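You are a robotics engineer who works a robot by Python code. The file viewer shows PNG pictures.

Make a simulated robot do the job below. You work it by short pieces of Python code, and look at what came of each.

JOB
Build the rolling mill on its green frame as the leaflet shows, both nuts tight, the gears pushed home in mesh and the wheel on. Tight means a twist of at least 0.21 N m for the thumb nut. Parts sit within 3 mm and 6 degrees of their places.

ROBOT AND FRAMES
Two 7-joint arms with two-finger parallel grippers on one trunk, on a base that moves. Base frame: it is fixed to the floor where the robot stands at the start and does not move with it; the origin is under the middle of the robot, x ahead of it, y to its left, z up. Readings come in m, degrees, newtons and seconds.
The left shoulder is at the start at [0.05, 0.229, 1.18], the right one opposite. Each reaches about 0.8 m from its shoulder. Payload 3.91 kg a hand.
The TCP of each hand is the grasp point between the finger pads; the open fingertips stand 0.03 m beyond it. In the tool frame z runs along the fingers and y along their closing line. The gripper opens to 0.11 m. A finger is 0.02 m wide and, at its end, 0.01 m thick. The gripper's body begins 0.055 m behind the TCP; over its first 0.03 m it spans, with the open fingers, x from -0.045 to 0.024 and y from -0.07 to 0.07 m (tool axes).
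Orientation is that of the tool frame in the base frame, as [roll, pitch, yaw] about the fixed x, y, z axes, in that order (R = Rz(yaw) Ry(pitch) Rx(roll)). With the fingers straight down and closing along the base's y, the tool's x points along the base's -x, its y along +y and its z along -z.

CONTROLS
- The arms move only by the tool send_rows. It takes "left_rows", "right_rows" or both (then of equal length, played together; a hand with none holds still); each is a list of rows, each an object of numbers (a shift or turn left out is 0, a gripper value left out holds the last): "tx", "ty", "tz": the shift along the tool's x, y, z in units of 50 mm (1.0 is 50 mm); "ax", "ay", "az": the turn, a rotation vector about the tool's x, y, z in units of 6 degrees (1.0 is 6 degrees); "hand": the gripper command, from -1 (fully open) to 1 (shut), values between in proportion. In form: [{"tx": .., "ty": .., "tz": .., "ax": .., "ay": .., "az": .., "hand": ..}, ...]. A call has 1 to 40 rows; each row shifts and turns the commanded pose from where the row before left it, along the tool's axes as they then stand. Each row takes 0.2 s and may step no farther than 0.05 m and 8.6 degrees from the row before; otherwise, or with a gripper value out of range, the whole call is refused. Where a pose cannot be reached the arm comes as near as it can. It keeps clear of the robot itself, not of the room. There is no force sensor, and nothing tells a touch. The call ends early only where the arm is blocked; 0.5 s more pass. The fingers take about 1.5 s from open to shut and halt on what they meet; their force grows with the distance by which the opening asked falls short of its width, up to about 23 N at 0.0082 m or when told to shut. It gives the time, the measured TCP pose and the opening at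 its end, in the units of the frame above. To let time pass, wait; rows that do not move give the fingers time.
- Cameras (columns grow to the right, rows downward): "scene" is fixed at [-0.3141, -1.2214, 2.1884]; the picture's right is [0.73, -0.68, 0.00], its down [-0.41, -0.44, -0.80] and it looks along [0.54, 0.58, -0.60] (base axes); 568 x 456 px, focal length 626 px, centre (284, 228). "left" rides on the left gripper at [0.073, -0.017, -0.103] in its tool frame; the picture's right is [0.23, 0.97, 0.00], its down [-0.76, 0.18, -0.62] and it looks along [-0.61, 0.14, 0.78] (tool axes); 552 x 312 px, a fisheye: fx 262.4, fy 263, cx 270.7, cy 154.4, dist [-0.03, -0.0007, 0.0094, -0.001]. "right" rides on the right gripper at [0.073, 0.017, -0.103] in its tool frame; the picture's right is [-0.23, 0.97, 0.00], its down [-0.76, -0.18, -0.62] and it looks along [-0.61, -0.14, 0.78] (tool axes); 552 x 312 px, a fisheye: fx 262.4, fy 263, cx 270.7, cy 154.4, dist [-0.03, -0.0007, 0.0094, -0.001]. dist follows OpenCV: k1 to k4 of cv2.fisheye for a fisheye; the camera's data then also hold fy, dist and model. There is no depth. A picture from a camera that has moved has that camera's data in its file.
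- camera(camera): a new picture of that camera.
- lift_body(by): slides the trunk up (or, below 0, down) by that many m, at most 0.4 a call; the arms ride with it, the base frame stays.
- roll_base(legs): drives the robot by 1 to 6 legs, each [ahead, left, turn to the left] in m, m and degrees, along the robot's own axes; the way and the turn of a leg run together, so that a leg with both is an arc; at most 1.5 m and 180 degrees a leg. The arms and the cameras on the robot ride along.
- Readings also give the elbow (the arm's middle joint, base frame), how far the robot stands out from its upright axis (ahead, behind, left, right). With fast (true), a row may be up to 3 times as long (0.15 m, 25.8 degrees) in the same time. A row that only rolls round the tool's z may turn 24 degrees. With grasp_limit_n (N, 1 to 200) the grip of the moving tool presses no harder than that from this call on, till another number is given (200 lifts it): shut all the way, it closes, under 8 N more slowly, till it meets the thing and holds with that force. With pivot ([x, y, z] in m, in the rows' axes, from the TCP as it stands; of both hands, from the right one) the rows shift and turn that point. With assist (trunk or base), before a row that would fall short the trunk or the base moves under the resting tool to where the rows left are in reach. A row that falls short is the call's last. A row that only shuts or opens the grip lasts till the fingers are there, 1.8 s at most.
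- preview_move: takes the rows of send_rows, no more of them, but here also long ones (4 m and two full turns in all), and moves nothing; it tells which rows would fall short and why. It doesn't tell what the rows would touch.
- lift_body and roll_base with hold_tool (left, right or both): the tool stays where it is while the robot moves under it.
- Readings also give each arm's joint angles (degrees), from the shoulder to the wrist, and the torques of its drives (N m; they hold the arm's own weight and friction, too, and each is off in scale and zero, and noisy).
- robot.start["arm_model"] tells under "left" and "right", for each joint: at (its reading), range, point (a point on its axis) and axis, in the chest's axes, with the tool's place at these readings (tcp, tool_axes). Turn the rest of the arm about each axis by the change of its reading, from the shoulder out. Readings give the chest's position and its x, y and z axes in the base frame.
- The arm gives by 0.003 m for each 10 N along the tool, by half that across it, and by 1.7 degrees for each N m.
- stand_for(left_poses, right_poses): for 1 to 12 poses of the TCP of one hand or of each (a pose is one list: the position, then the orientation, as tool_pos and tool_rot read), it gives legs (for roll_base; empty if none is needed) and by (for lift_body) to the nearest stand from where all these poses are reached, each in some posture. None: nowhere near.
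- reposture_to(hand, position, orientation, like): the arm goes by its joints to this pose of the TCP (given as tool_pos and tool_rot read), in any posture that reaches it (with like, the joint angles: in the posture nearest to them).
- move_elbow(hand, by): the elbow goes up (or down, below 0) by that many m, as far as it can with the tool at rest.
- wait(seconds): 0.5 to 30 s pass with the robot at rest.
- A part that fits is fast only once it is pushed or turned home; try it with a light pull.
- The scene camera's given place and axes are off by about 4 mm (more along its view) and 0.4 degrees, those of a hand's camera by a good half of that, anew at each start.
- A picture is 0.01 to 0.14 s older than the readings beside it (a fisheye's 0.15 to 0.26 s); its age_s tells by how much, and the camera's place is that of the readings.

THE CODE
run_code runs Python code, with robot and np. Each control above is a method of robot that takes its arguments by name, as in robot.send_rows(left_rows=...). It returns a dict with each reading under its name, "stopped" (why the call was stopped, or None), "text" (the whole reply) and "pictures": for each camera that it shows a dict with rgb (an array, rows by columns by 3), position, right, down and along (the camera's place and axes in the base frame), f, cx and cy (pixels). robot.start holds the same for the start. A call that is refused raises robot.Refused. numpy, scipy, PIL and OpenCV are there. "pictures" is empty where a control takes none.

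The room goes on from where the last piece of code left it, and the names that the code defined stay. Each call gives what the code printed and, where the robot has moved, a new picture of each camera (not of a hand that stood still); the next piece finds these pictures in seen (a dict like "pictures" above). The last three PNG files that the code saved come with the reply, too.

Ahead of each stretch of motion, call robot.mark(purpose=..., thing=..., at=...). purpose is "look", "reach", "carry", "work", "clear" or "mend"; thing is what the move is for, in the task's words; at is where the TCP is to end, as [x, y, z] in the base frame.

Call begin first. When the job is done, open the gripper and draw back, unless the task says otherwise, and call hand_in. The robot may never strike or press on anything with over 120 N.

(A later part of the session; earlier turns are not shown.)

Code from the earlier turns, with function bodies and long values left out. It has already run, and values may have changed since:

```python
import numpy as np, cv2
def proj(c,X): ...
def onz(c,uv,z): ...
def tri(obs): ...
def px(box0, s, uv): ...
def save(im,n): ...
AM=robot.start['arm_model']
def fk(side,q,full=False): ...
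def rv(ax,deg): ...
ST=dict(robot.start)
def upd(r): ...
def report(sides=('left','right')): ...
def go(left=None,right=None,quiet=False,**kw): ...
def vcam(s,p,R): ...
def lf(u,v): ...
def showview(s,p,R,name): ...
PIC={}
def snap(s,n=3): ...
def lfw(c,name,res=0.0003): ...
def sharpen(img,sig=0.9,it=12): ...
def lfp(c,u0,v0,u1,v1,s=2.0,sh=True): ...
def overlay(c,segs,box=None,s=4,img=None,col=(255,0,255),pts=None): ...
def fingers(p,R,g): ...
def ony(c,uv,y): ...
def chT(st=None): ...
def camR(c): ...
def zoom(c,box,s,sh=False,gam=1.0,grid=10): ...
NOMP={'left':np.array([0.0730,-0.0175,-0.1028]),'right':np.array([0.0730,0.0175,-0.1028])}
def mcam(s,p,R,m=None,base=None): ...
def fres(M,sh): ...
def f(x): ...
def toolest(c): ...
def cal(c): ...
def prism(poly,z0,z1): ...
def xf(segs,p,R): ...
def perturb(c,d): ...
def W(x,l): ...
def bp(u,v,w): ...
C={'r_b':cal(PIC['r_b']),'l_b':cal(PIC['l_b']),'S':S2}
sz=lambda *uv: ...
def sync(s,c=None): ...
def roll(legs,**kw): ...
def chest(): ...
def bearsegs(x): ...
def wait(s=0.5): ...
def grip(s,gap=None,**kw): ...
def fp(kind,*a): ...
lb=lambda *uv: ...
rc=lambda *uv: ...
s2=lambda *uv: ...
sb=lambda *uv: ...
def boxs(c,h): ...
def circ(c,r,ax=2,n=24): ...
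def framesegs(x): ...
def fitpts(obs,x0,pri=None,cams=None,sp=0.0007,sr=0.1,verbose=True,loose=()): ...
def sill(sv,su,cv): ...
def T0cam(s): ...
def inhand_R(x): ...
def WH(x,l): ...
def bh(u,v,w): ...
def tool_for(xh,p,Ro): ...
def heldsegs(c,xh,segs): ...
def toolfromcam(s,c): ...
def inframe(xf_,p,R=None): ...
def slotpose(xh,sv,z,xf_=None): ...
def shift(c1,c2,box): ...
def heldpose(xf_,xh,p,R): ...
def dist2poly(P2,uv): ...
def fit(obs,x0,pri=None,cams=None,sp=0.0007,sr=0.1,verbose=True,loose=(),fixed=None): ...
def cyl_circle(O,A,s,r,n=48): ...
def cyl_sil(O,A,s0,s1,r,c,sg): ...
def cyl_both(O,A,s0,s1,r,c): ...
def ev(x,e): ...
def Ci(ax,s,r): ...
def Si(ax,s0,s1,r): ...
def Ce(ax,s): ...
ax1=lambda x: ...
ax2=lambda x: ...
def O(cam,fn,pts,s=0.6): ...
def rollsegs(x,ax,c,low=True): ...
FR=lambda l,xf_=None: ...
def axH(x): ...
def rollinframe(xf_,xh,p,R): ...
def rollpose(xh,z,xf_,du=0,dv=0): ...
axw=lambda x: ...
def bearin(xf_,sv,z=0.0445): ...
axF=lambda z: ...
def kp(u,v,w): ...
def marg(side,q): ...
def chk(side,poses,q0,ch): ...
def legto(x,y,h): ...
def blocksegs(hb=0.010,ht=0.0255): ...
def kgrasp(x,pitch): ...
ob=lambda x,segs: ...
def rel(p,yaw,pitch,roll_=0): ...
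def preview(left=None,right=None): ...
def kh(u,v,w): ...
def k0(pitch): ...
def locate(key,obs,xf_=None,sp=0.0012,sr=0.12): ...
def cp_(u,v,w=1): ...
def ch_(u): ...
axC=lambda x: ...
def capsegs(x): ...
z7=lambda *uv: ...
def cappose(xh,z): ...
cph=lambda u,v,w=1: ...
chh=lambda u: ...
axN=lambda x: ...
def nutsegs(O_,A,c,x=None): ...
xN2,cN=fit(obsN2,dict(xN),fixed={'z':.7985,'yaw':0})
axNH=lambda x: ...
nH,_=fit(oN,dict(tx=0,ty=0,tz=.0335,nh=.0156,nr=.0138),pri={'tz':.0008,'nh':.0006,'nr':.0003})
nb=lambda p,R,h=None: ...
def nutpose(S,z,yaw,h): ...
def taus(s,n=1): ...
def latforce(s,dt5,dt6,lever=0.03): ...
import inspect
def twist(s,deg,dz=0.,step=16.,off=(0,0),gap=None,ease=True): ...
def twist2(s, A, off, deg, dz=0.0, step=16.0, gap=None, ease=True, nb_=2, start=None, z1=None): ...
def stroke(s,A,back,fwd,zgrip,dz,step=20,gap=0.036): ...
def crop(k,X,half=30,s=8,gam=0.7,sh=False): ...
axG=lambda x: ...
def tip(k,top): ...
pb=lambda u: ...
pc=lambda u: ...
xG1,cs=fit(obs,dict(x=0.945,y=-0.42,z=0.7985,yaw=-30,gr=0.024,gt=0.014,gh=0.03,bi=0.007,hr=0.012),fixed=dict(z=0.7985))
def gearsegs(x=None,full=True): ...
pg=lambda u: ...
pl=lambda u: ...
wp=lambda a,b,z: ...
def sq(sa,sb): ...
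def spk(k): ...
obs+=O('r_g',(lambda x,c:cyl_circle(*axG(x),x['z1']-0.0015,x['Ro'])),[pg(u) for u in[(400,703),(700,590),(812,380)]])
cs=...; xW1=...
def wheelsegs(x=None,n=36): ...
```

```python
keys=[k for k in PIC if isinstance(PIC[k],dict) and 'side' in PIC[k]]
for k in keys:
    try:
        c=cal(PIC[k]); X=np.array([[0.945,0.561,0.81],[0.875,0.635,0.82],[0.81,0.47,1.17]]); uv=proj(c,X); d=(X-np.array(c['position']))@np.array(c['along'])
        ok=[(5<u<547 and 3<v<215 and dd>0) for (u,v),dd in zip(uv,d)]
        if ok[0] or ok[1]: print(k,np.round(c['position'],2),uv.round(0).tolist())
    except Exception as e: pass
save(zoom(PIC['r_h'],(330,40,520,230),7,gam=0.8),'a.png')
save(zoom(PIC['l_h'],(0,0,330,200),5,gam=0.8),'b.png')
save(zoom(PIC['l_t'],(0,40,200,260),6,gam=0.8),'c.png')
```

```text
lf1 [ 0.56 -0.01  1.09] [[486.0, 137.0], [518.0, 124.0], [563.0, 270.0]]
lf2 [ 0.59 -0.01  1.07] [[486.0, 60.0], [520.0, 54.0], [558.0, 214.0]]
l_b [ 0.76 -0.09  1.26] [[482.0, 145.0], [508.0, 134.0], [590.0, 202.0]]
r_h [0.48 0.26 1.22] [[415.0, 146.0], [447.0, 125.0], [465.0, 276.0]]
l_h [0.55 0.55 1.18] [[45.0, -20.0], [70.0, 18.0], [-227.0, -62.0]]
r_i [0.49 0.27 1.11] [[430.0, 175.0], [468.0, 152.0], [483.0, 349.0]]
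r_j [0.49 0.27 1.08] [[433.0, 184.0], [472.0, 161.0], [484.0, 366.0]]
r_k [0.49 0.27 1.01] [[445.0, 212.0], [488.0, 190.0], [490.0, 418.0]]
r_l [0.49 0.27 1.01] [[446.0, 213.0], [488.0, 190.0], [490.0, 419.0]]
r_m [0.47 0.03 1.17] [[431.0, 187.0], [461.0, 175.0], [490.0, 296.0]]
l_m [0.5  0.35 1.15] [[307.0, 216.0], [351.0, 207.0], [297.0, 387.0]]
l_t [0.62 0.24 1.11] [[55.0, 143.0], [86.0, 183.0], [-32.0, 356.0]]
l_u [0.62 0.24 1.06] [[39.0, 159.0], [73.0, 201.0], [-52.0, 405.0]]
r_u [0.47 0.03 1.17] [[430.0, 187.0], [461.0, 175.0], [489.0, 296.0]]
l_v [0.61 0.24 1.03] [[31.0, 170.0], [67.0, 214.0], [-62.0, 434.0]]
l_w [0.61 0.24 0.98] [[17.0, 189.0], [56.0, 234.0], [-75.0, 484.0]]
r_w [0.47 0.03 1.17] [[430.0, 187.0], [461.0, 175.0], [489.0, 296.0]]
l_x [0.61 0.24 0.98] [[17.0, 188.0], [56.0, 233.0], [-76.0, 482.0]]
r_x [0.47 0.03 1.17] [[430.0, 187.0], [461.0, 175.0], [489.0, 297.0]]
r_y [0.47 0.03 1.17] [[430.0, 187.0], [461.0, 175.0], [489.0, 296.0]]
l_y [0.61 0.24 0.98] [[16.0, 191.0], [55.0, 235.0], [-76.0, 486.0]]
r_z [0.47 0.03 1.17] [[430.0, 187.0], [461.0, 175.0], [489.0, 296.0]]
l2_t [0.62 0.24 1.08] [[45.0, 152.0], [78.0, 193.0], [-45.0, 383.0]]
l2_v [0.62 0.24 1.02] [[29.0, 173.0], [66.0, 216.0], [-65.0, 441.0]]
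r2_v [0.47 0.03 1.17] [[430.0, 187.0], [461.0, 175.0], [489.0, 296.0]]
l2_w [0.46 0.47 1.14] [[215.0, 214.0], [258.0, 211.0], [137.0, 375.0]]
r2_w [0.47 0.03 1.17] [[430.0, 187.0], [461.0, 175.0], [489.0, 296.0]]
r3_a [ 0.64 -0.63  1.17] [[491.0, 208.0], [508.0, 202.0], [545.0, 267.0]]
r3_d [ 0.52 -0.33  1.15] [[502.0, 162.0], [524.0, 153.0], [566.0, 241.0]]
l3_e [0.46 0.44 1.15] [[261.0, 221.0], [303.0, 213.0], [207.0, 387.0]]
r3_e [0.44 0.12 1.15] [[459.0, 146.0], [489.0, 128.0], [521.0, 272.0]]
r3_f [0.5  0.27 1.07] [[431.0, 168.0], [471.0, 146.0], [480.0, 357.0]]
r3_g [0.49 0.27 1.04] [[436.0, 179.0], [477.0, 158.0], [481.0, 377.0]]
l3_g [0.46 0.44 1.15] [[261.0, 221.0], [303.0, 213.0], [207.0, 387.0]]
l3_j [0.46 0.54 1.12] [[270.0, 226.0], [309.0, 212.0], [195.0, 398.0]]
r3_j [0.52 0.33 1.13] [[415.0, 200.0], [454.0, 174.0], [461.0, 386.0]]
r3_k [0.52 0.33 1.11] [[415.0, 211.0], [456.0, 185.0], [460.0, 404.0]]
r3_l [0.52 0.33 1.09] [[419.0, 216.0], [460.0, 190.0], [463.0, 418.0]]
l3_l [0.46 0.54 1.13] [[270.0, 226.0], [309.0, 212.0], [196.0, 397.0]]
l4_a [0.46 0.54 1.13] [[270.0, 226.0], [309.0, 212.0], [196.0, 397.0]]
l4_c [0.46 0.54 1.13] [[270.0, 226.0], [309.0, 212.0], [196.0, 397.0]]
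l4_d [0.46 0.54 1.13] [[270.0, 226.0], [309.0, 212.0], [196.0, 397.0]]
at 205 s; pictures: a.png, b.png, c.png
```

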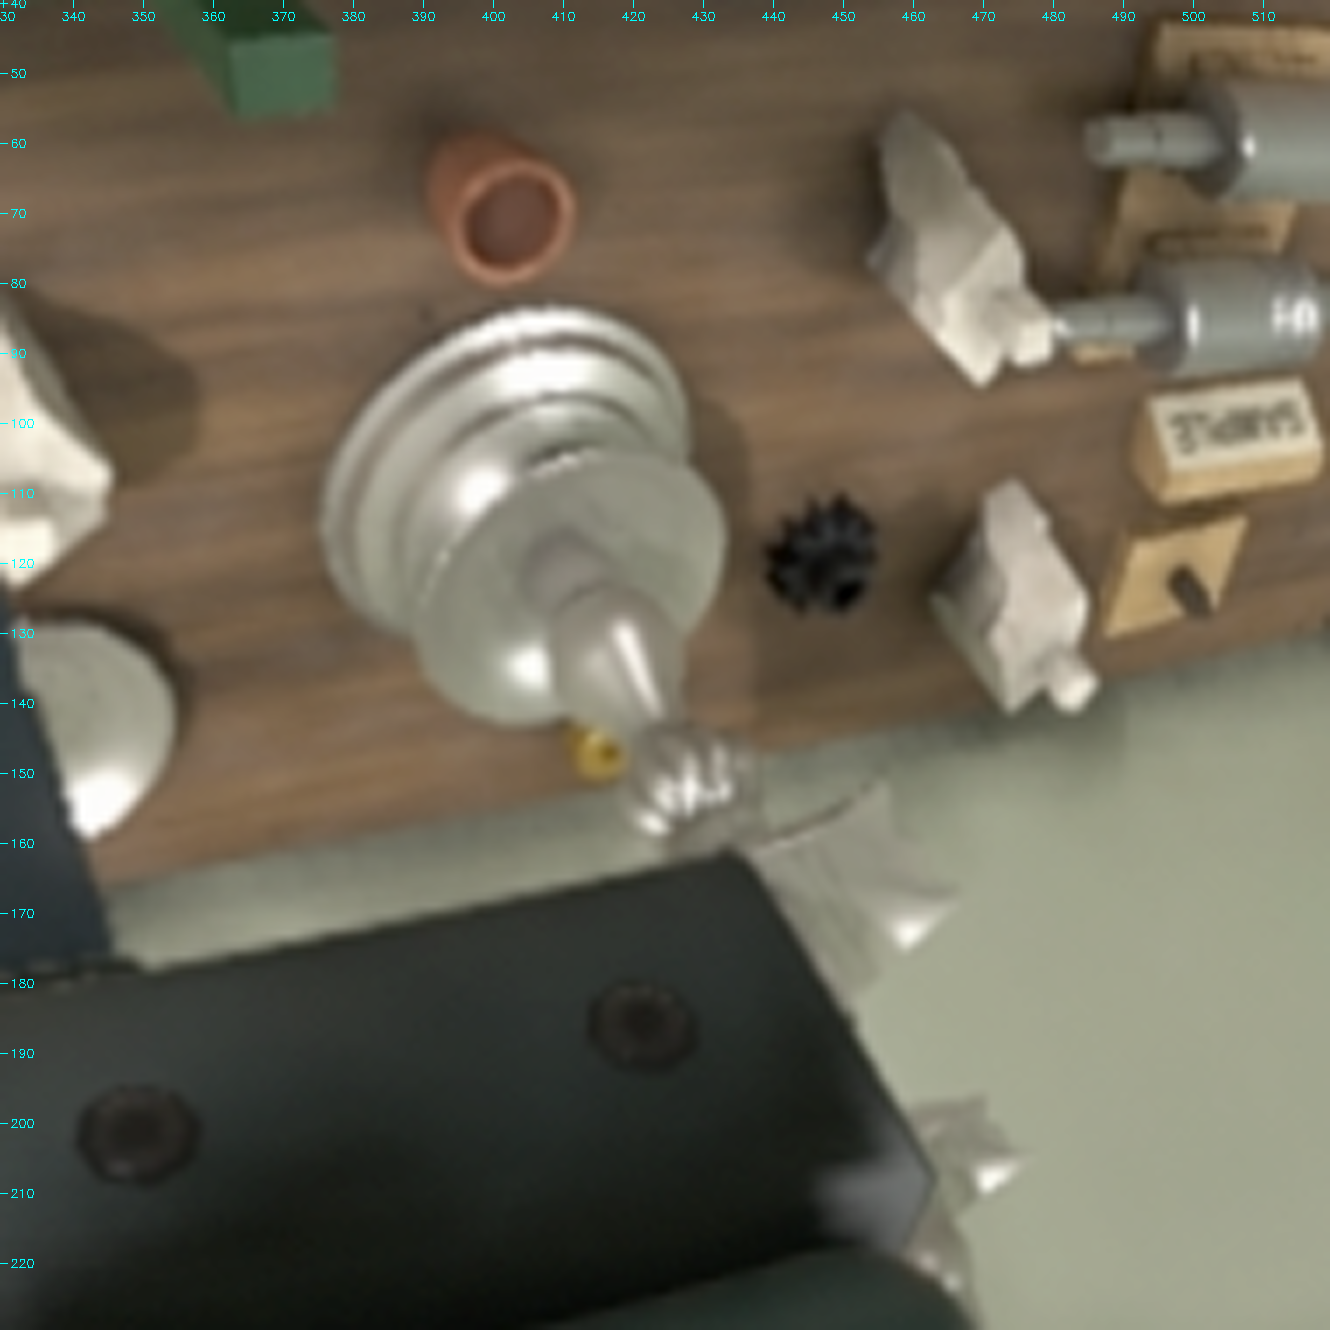

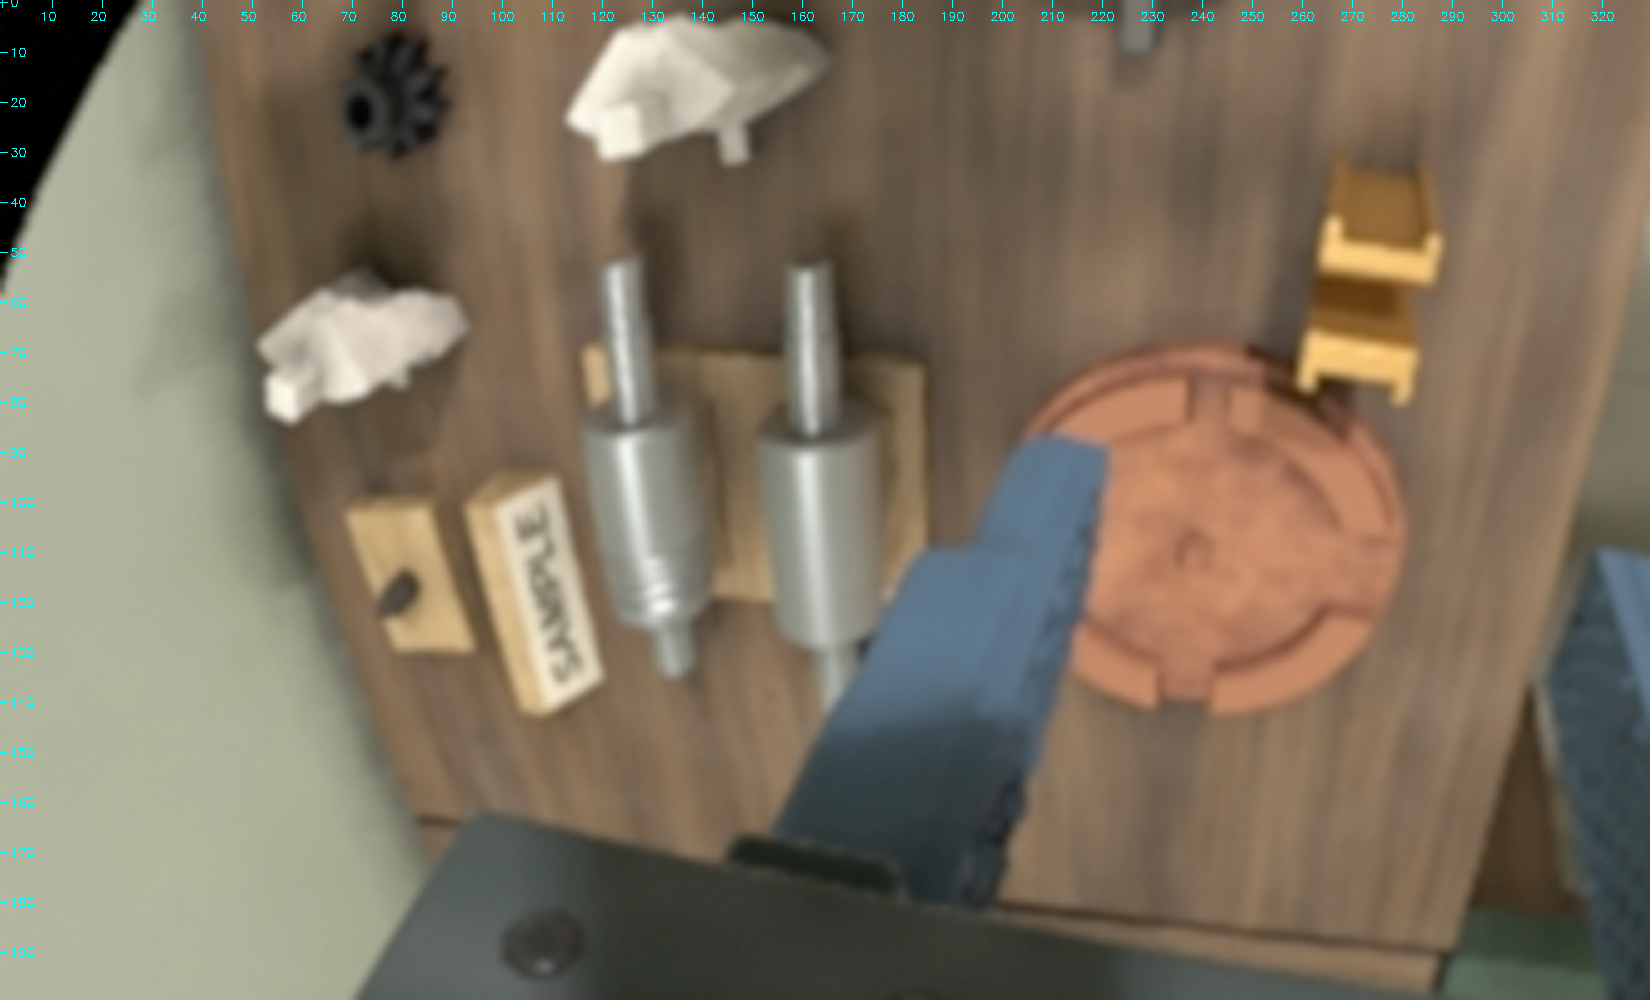

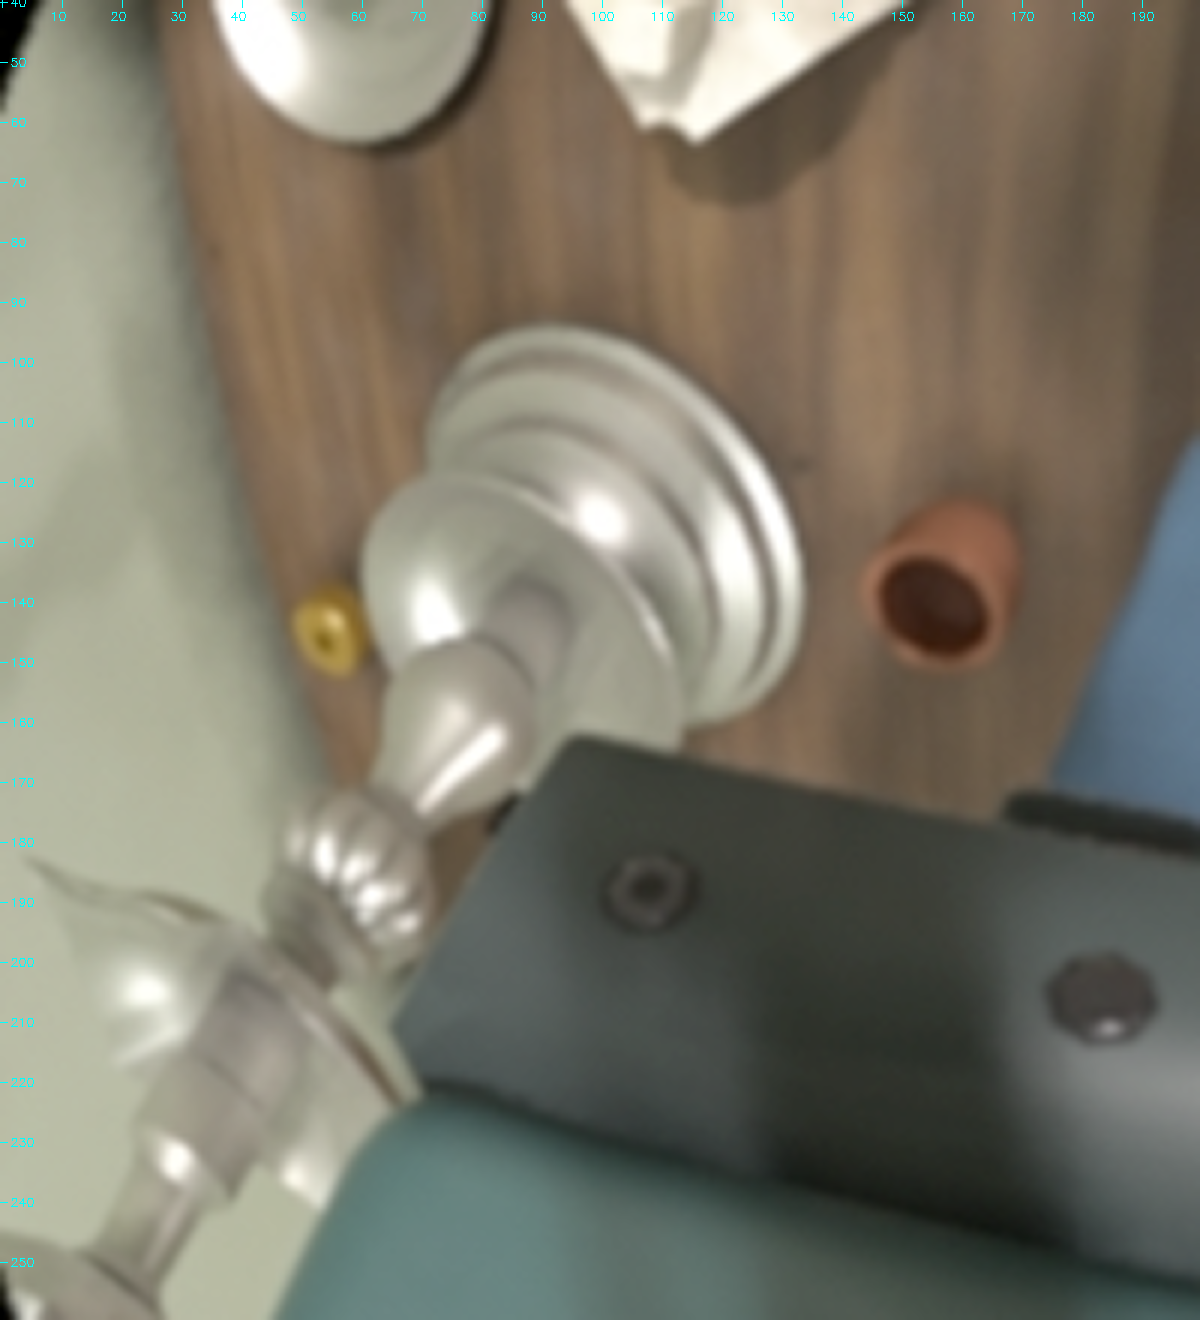

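```python
for k in['r_h','l_h','l_t','lf1','lf2','r3_k','r_m','r3_e']: C[k]=cal(PIC[k])
a=lambda u:px((330,40),7,u); b=lambda u:px((0,0),5,u); t=lambda u:px((0,40),6,u)
ZT=0.7985
print('nut',tri([(C['r_h'],a((608,752))),(C['l_t'],t((325,637)))]),onz(C['r_h'],a((608,752)),ZT+.0156),onz(C['l_t'],t((325,637)),ZT+.0156))
print('gear',onz(C['r_h'],a((845,597)),ZT+.0267),onz(C['l_h'],b((360,113)),ZT+.0267))
print('edge',[onz(C['r_h'],a(u),ZT).round(3) for u in[(110,885),(600,792),(900,728),(1300,635)]],[onz(C['l_t'],t(u),ZT).round(3) for u in[(160,20),(230,450),(335,780)]],[onz(C['l_h'],b(u),ZT).round(3) for u in[(205,50),(290,480),(415,815)]])
print('fig far head',tri([(C['r_h'],a((1072,690))),(C['l_h'],b((283,405)))]),'foot',onz(C['l_h'],b((465,325)),ZT),onz(C['l_h'],b((365,272)),ZT),onz(C['r_h'],a((935,595)),ZT),onz(C['r_h'],a((1012,483)),ZT),'shoulder',tri([(C['r_h'],a((1012,710))),(C['l_h'],b((258,345)))]))
print('fig near head',tri([(C['r_h'],a((1032,345))),(C['l_h'],b((617,140)))]),'sh',tri([(C['r_h'],a((982,385))),(C['l_h'],b((568,120)))]),onz(C['l_h'],b((828,62)),ZT))
obs=O('r_h',Ci(axG,0.003,'r0'),[a(u) for u in[(322,520),(400,360),(540,306),(660,360),(690,440),(360,605)]])+O('l_t',Ci(axG,0.003,'r0'),[t(u) for u in[(545,325),(700,385),(803,580),(740,710),(440,400)]])
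obs+=O('r_h',Ci(axG,'z1','r1'),[a(u) for u in[(412,610),(520,722),(725,540),(620,448),(470,500),(685,650)]])+O('l_t',Ci(axG,'z1','r1'),[t(u) for u in[(362,570),(460,472),(600,555),(685,700),(385,670)]])
xL,cs=fit(obs,dict(x=0.81,y=0.47,z=ZT,r0=0.07,z1=0.07,r1=0.05),fixed=dict(z=ZT),loose=('r_h','l_t'))
Lo=np.array([xL['x'],xL['y'],ZT]); Z=np.array([0,0,1.])
lam=[cyl_circle(Lo,Z,0.003,xL['r0']),cyl_circle(Lo,Z,xL['z1'],xL['r1']),cyl_circle(Lo,Z,0.22,0.06),np.array([Lo,Lo+[0,0,0.37]])]
save(np.hstack([overlay(C['l_t'],lam,(0,80,160,312),4),overlay(C['lf1'],lam,(392,60,552,292),4),overlay(C['lf2'],lam,(392,10,552,242),4)]),'a.png')
```

```text
nut (array([0.9456, 0.5653, 0.8136]), array([ 0.03,  0.09,  0.08, -0.03])) [0.94463233 0.56472832 0.8141    ] [0.94528486 0.56487505 0.8141    ]
gear [0.87193094 0.6414593  0.8252    ] [0.86829302 0.64187515 0.8252    ]
edge [array([0.995, 0.38 , 0.798]), array([0.984, 0.579, 0.798]), array([0.975, 0.726, 0.798]), array([0.959, 0.99 , 0.798])] [array([0.995, 0.373, 0.798]), array([0.99 , 0.514, 0.798]), array([0.98 , 0.654, 0.798])] [array([0.977, 0.617, 0.798]), array([0.97 , 0.81 , 0.798]), array([0.956, 1.007, 0.798])]
fig far head (array([0.886 , 0.7306, 0.87  ]), array([-0.01, -0.15, -0.11,  0.02])) foot [0.85018522 0.73347129 0.7985    ] [0.89889228 0.71230035 0.7985    ] [0.90327956 0.71548365 0.7985    ] [0.85149459 0.73557581 0.7985    ] shoulder (array([0.9011, 0.7119, 0.862 ]), array([-0., -0., -0.,  0.]))
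fig near head (array([0.7339, 0.64  , 0.872 ]), array([ 0.17, -0.99, -0.7 , -0.09])) sh (array([0.7581, 0.638 , 0.8587]), array([ 0.09, -0.62, -0.45, -0.05])) [0.69973202 0.63426789 0.7985    ]
x 0.8282±0.0032, y 0.5058±0.0032, r0 0.0650±0.0006, z1 0.0554±0.0010, r1 0.0534±0.0005
res rms 0.91 big [('r_h', (396.7142857142857, 111.0), np.float64(2.2))]
   [('l_t', [-0.6, -0.5, -0.2], [-0.01, 0.0, 0.01]), ('r_h', [0.6, 0.5, 0.1], [-0.03, -0.01, -0.01])]
at 205 s; pictures: a.png
```

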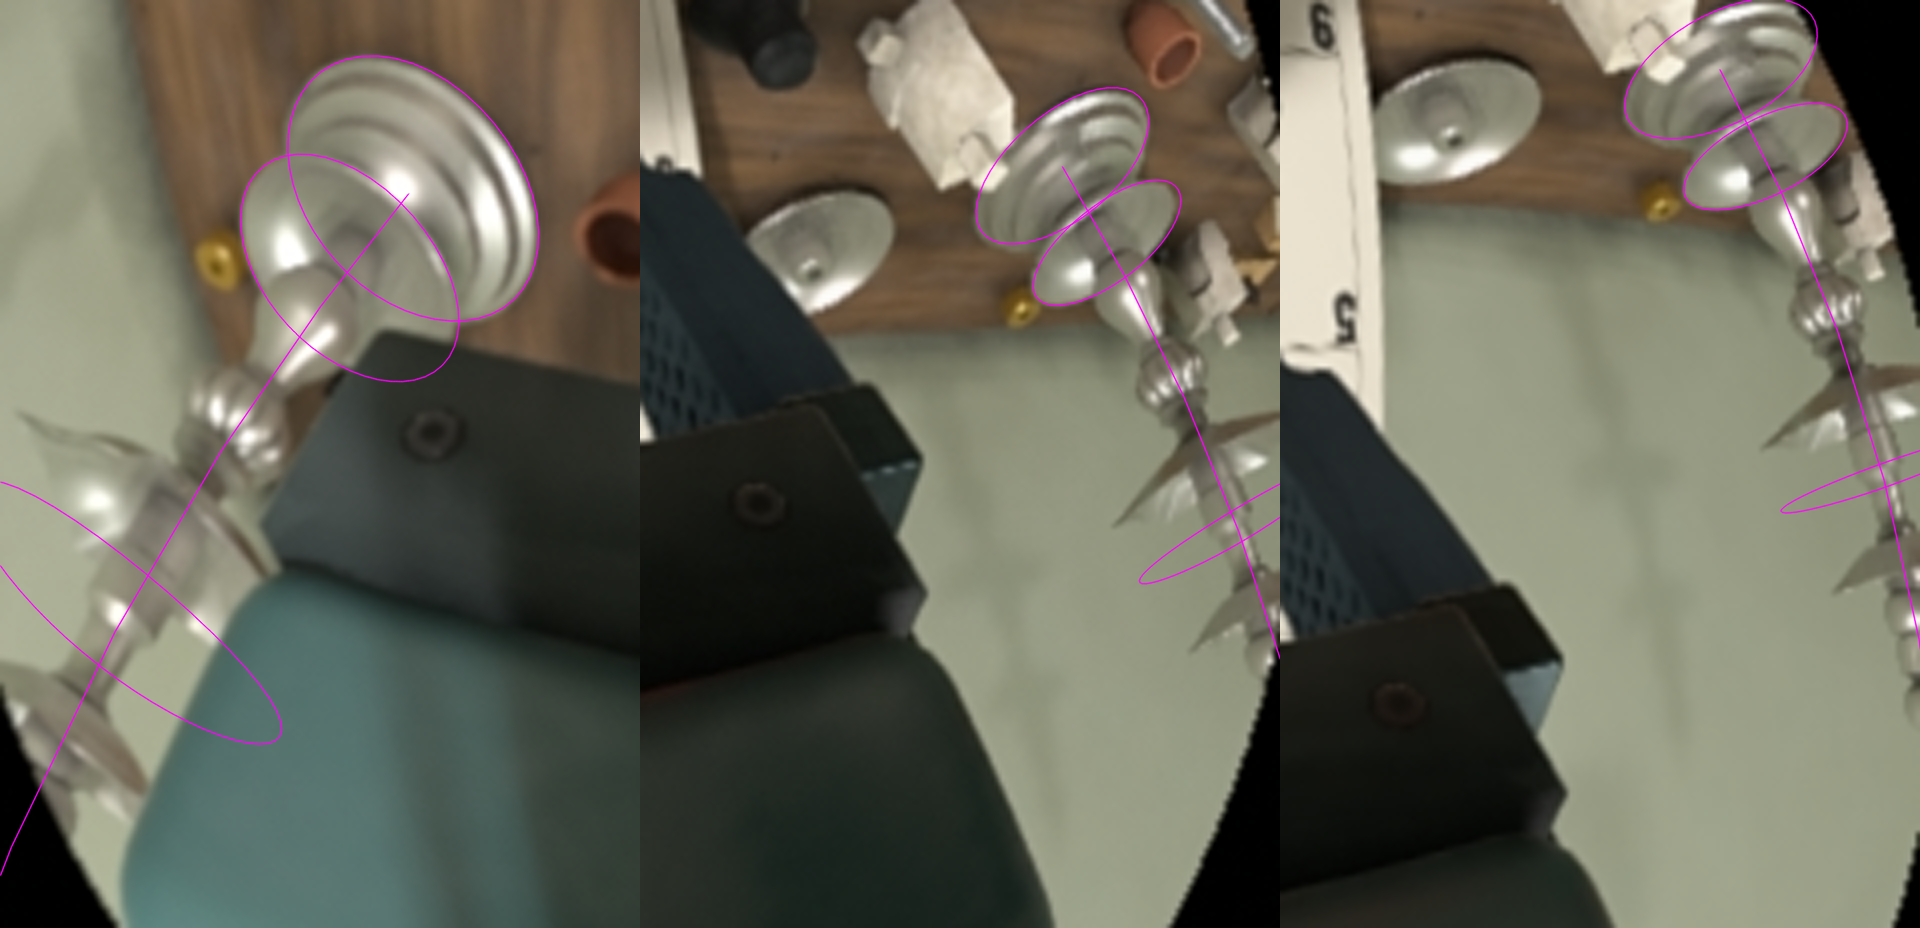

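```python
q=ST['right_joint angles']; p,R,pts,axs=fk('right',q,True); print(((pts-p)@R).round(3)); print(AM['left']['range'],AM['right']['range'])
print([k for k in C if C[k].get('model')!='fisheye'])
save(zoom(PIC['s4_a'],(380,300,568,456),8,gam=0.7),'a.png')
print([k for k in PIC if 'side' not in PIC[k]])
ims=[]
for k in [k for k in PIC if 'side' not in PIC[k]][:12]: ims.append(cv2.putText(zoom(PIC[k],(60,100,380,340),1.5,grid=0),k,(5,20),0,0.7,(0,255,255),2))
while len(ims)%4: ims.append(ims[0]*0)
save(np.vstack([np.hstack(ims[i:i+4]) for i in range(0,len(ims),4)]),'b.png')
```

```text
[[ 0.225  0.426 -0.203]
 [ 0.288  0.439 -0.204]
 [ 0.289  0.346 -0.205]
 [ 0.271  0.129 -0.208]
 [ 0.189  0.075 -0.203]
 [-0.    -0.    -0.19 ]
 [-0.    -0.    -0.135]]
[[-66.0, 170.0], [-23.0, 147.0], [-147.0, 147.0], [2.0, 144.0], [-164.0, 164.0], [-115.0, 115.0], [-172.0, 172.0]] [[-66.0, 170.0], [-23.0, 147.0], [-147.0, 147.0], [2.0, 144.0], [-164.0, 164.0], [-115.0, 115.0], [-172.0, 172.0]]
['S', 'Sb']
['s_b', 's_c', 's_d', 's_h', 's4_a']
at 205 s; pictures: a.png, b.png
```

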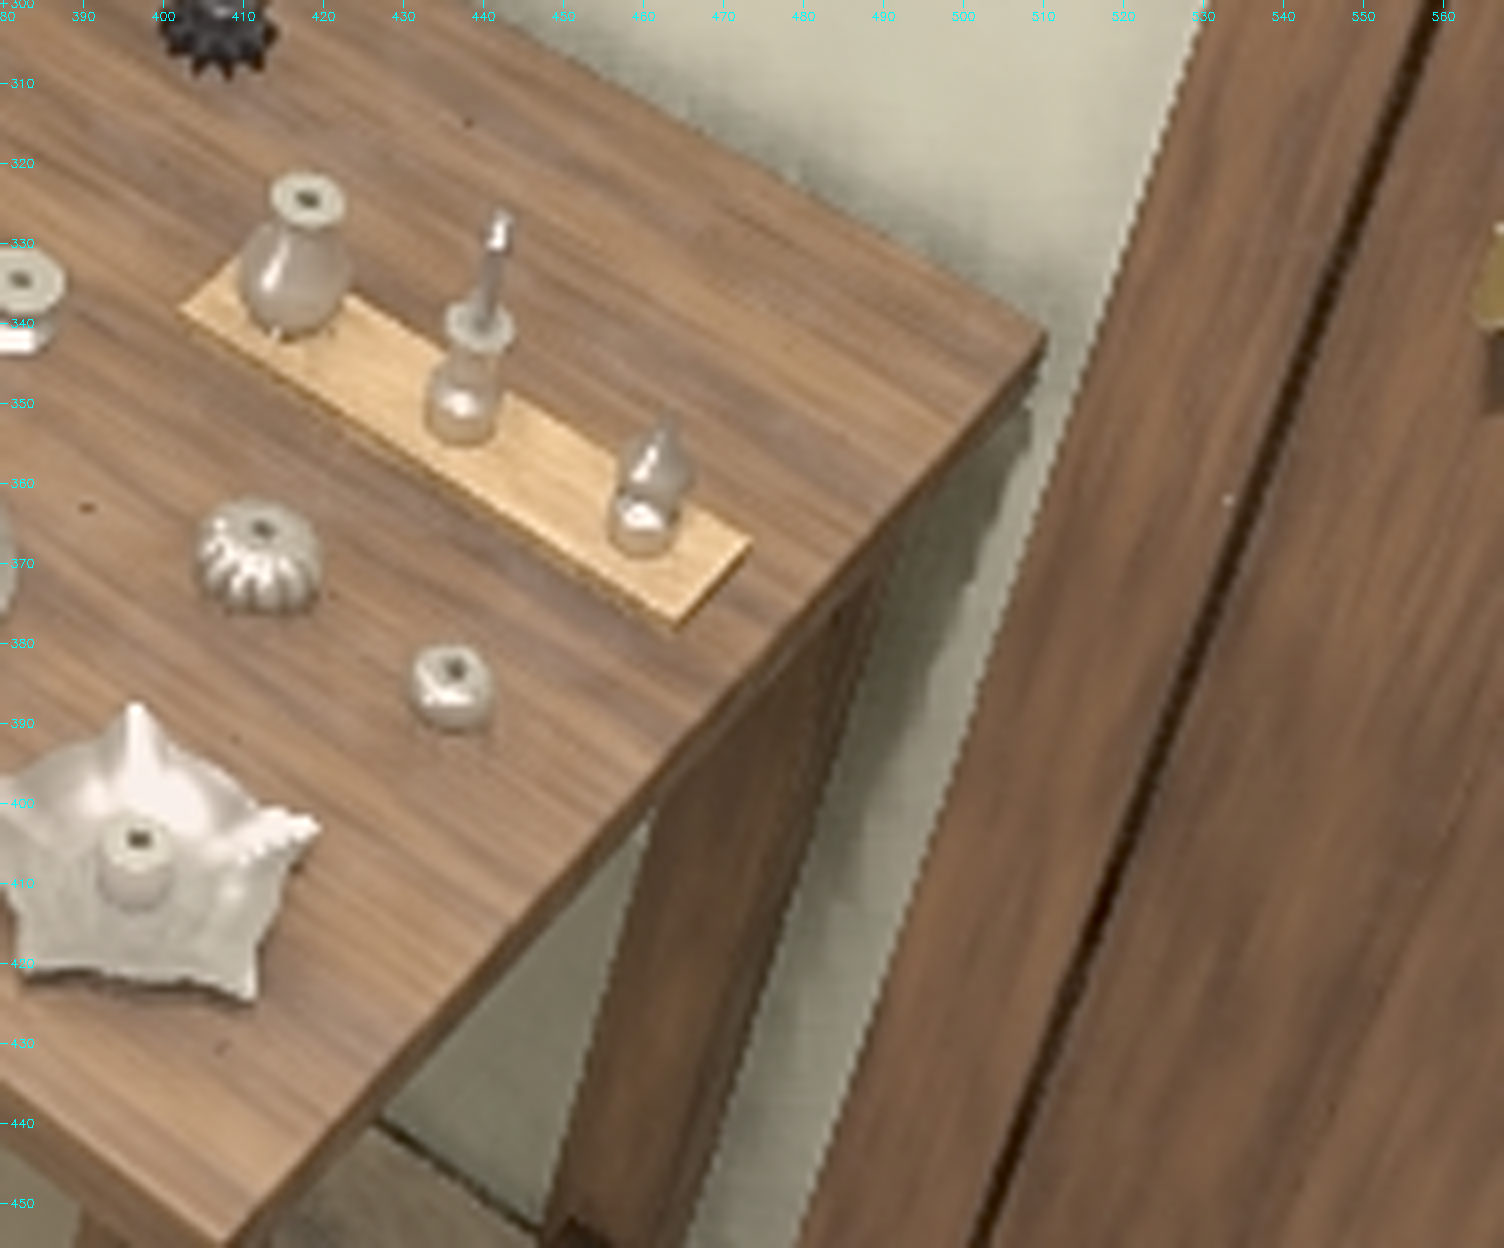

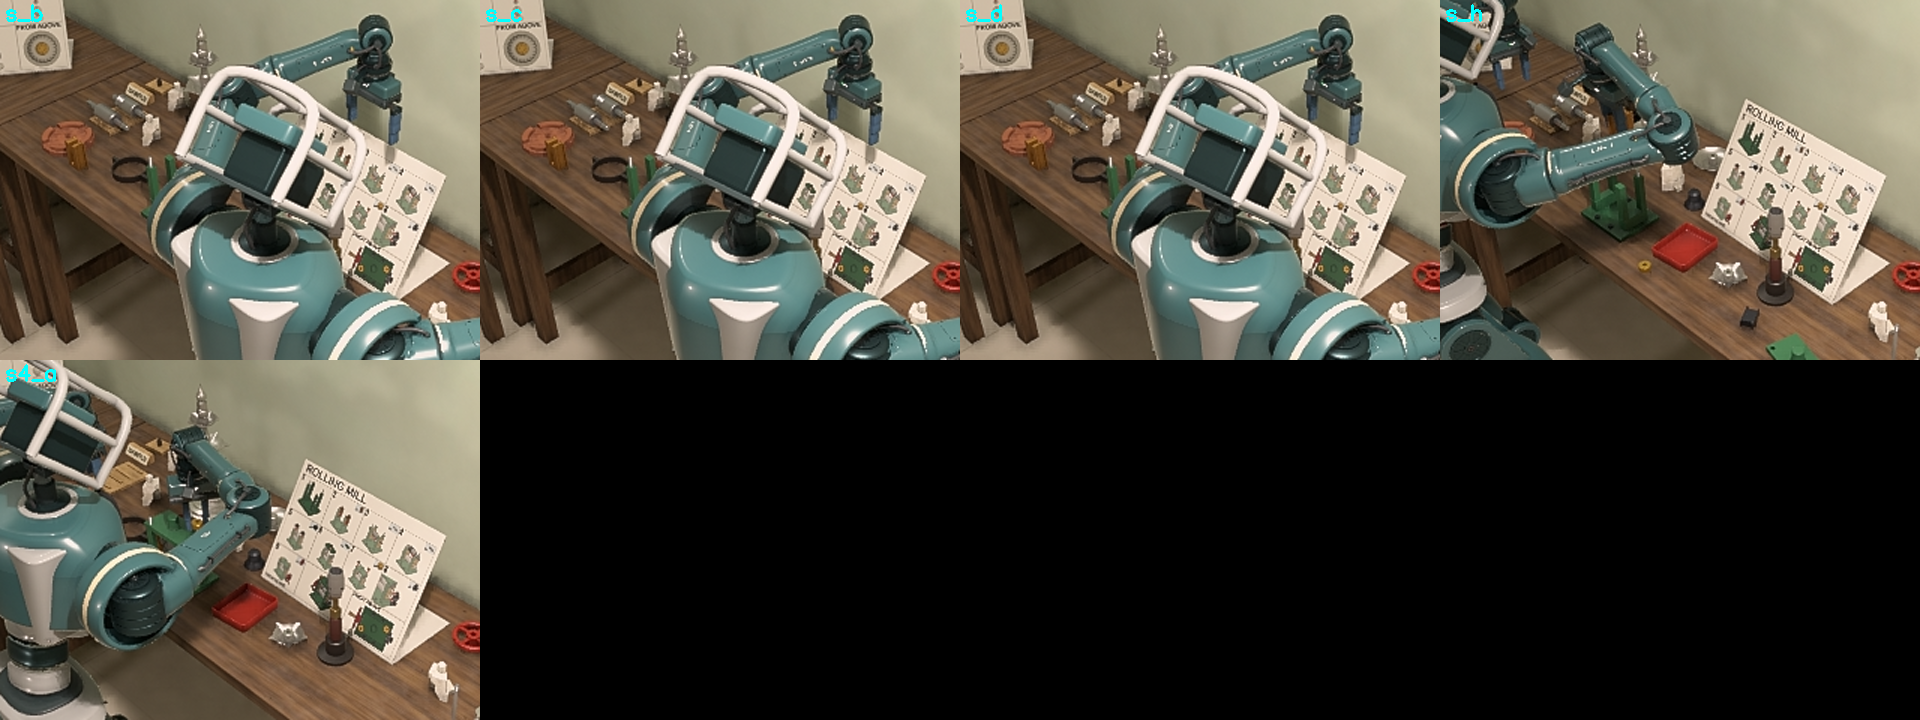

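```python
s=lambda u:px((380,300),8,u)
for k in('S','Sb'):
    print(k,[onz(C[k],s(u),0).round(3) for u in[(378,1125),(540,1236)]],[onz(C[k],s(u),ZT).round(3) for u in[(1046,333),(500,8),(222,1245)]])
def box(x0,x1,y0,y1,z0,z1):
    r=lambda z:[[x0,y0,z],[x1,y0,z],[x1,y1,z],[x0,y1,z],[x0,y0,z]]
    return [np.array(r(z0)),np.array(r(z1))]+[np.array([[x,y,z0],[x,y,z1]]) for x in(x0,x1) for y in(y0,y1)]
def hull(side):
    Z=np.array([0,0,1.]); o=np.zeros(3); cp=NOMP[side]
    return box(-0.045,0.024,-0.07,0.07,-0.055,-0.095)+[cyl_circle(o,Z,-0.135,0.04,16),cyl_circle(o,Z,-0.19,0.04,16),cyl_circle(cp,Z,0,0.02,12)]
# earlier scene picture with left hand in view
cS=dict(C['S']); cS['rgb']=PIC['s_c']['rgb']
k=[k for k in PIC if k.startswith('l_') and k[2:] in('b','c','d')]; print(k,[PIC[i]['tool'][0] for i in k])
T=PIC['l_b']['tool']
i1=overlay(cS,xf(hull('left'),*T)+fingers(*T,PIC['l_b']['gap']),(270,100,360,210),9)
i2=zoom(cS,(270,100,360,210),9,gam=0.6)
save(np.hstack([i1,i2]),'a.png')
cS=dict(C['S']); cS['rgb']=PIC['s4_a']['rgb']; T=PIC['r4_a']['tool']
save(np.hstack([overlay(cS,xf(hull('right'),*T)+fingers(*T,0.027),(150,130,250,230),9),zoom(cS,(150,130,250,230),9,gam=0.6)]),'b.png')
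```

```text
S [array([ 1.112, -0.523,  0.   ]), array([ 1.12 , -0.615,  0.   ])] [array([ 1.046, -0.742,  0.798]), array([ 1.041, -0.501,  0.798]), array([ 0.522, -0.771,  0.798])]
Sb [array([ 1.114, -0.513,  0.   ]), array([ 1.121, -0.605,  0.   ])] [array([ 1.048, -0.733,  0.798]), array([ 1.043, -0.492,  0.798]), array([ 0.522, -0.764,  0.798])]
['l_b'] [array([ 0.836 , -0.0772,  1.1614])]
at 205 s; pictures: a.png, b.png
```

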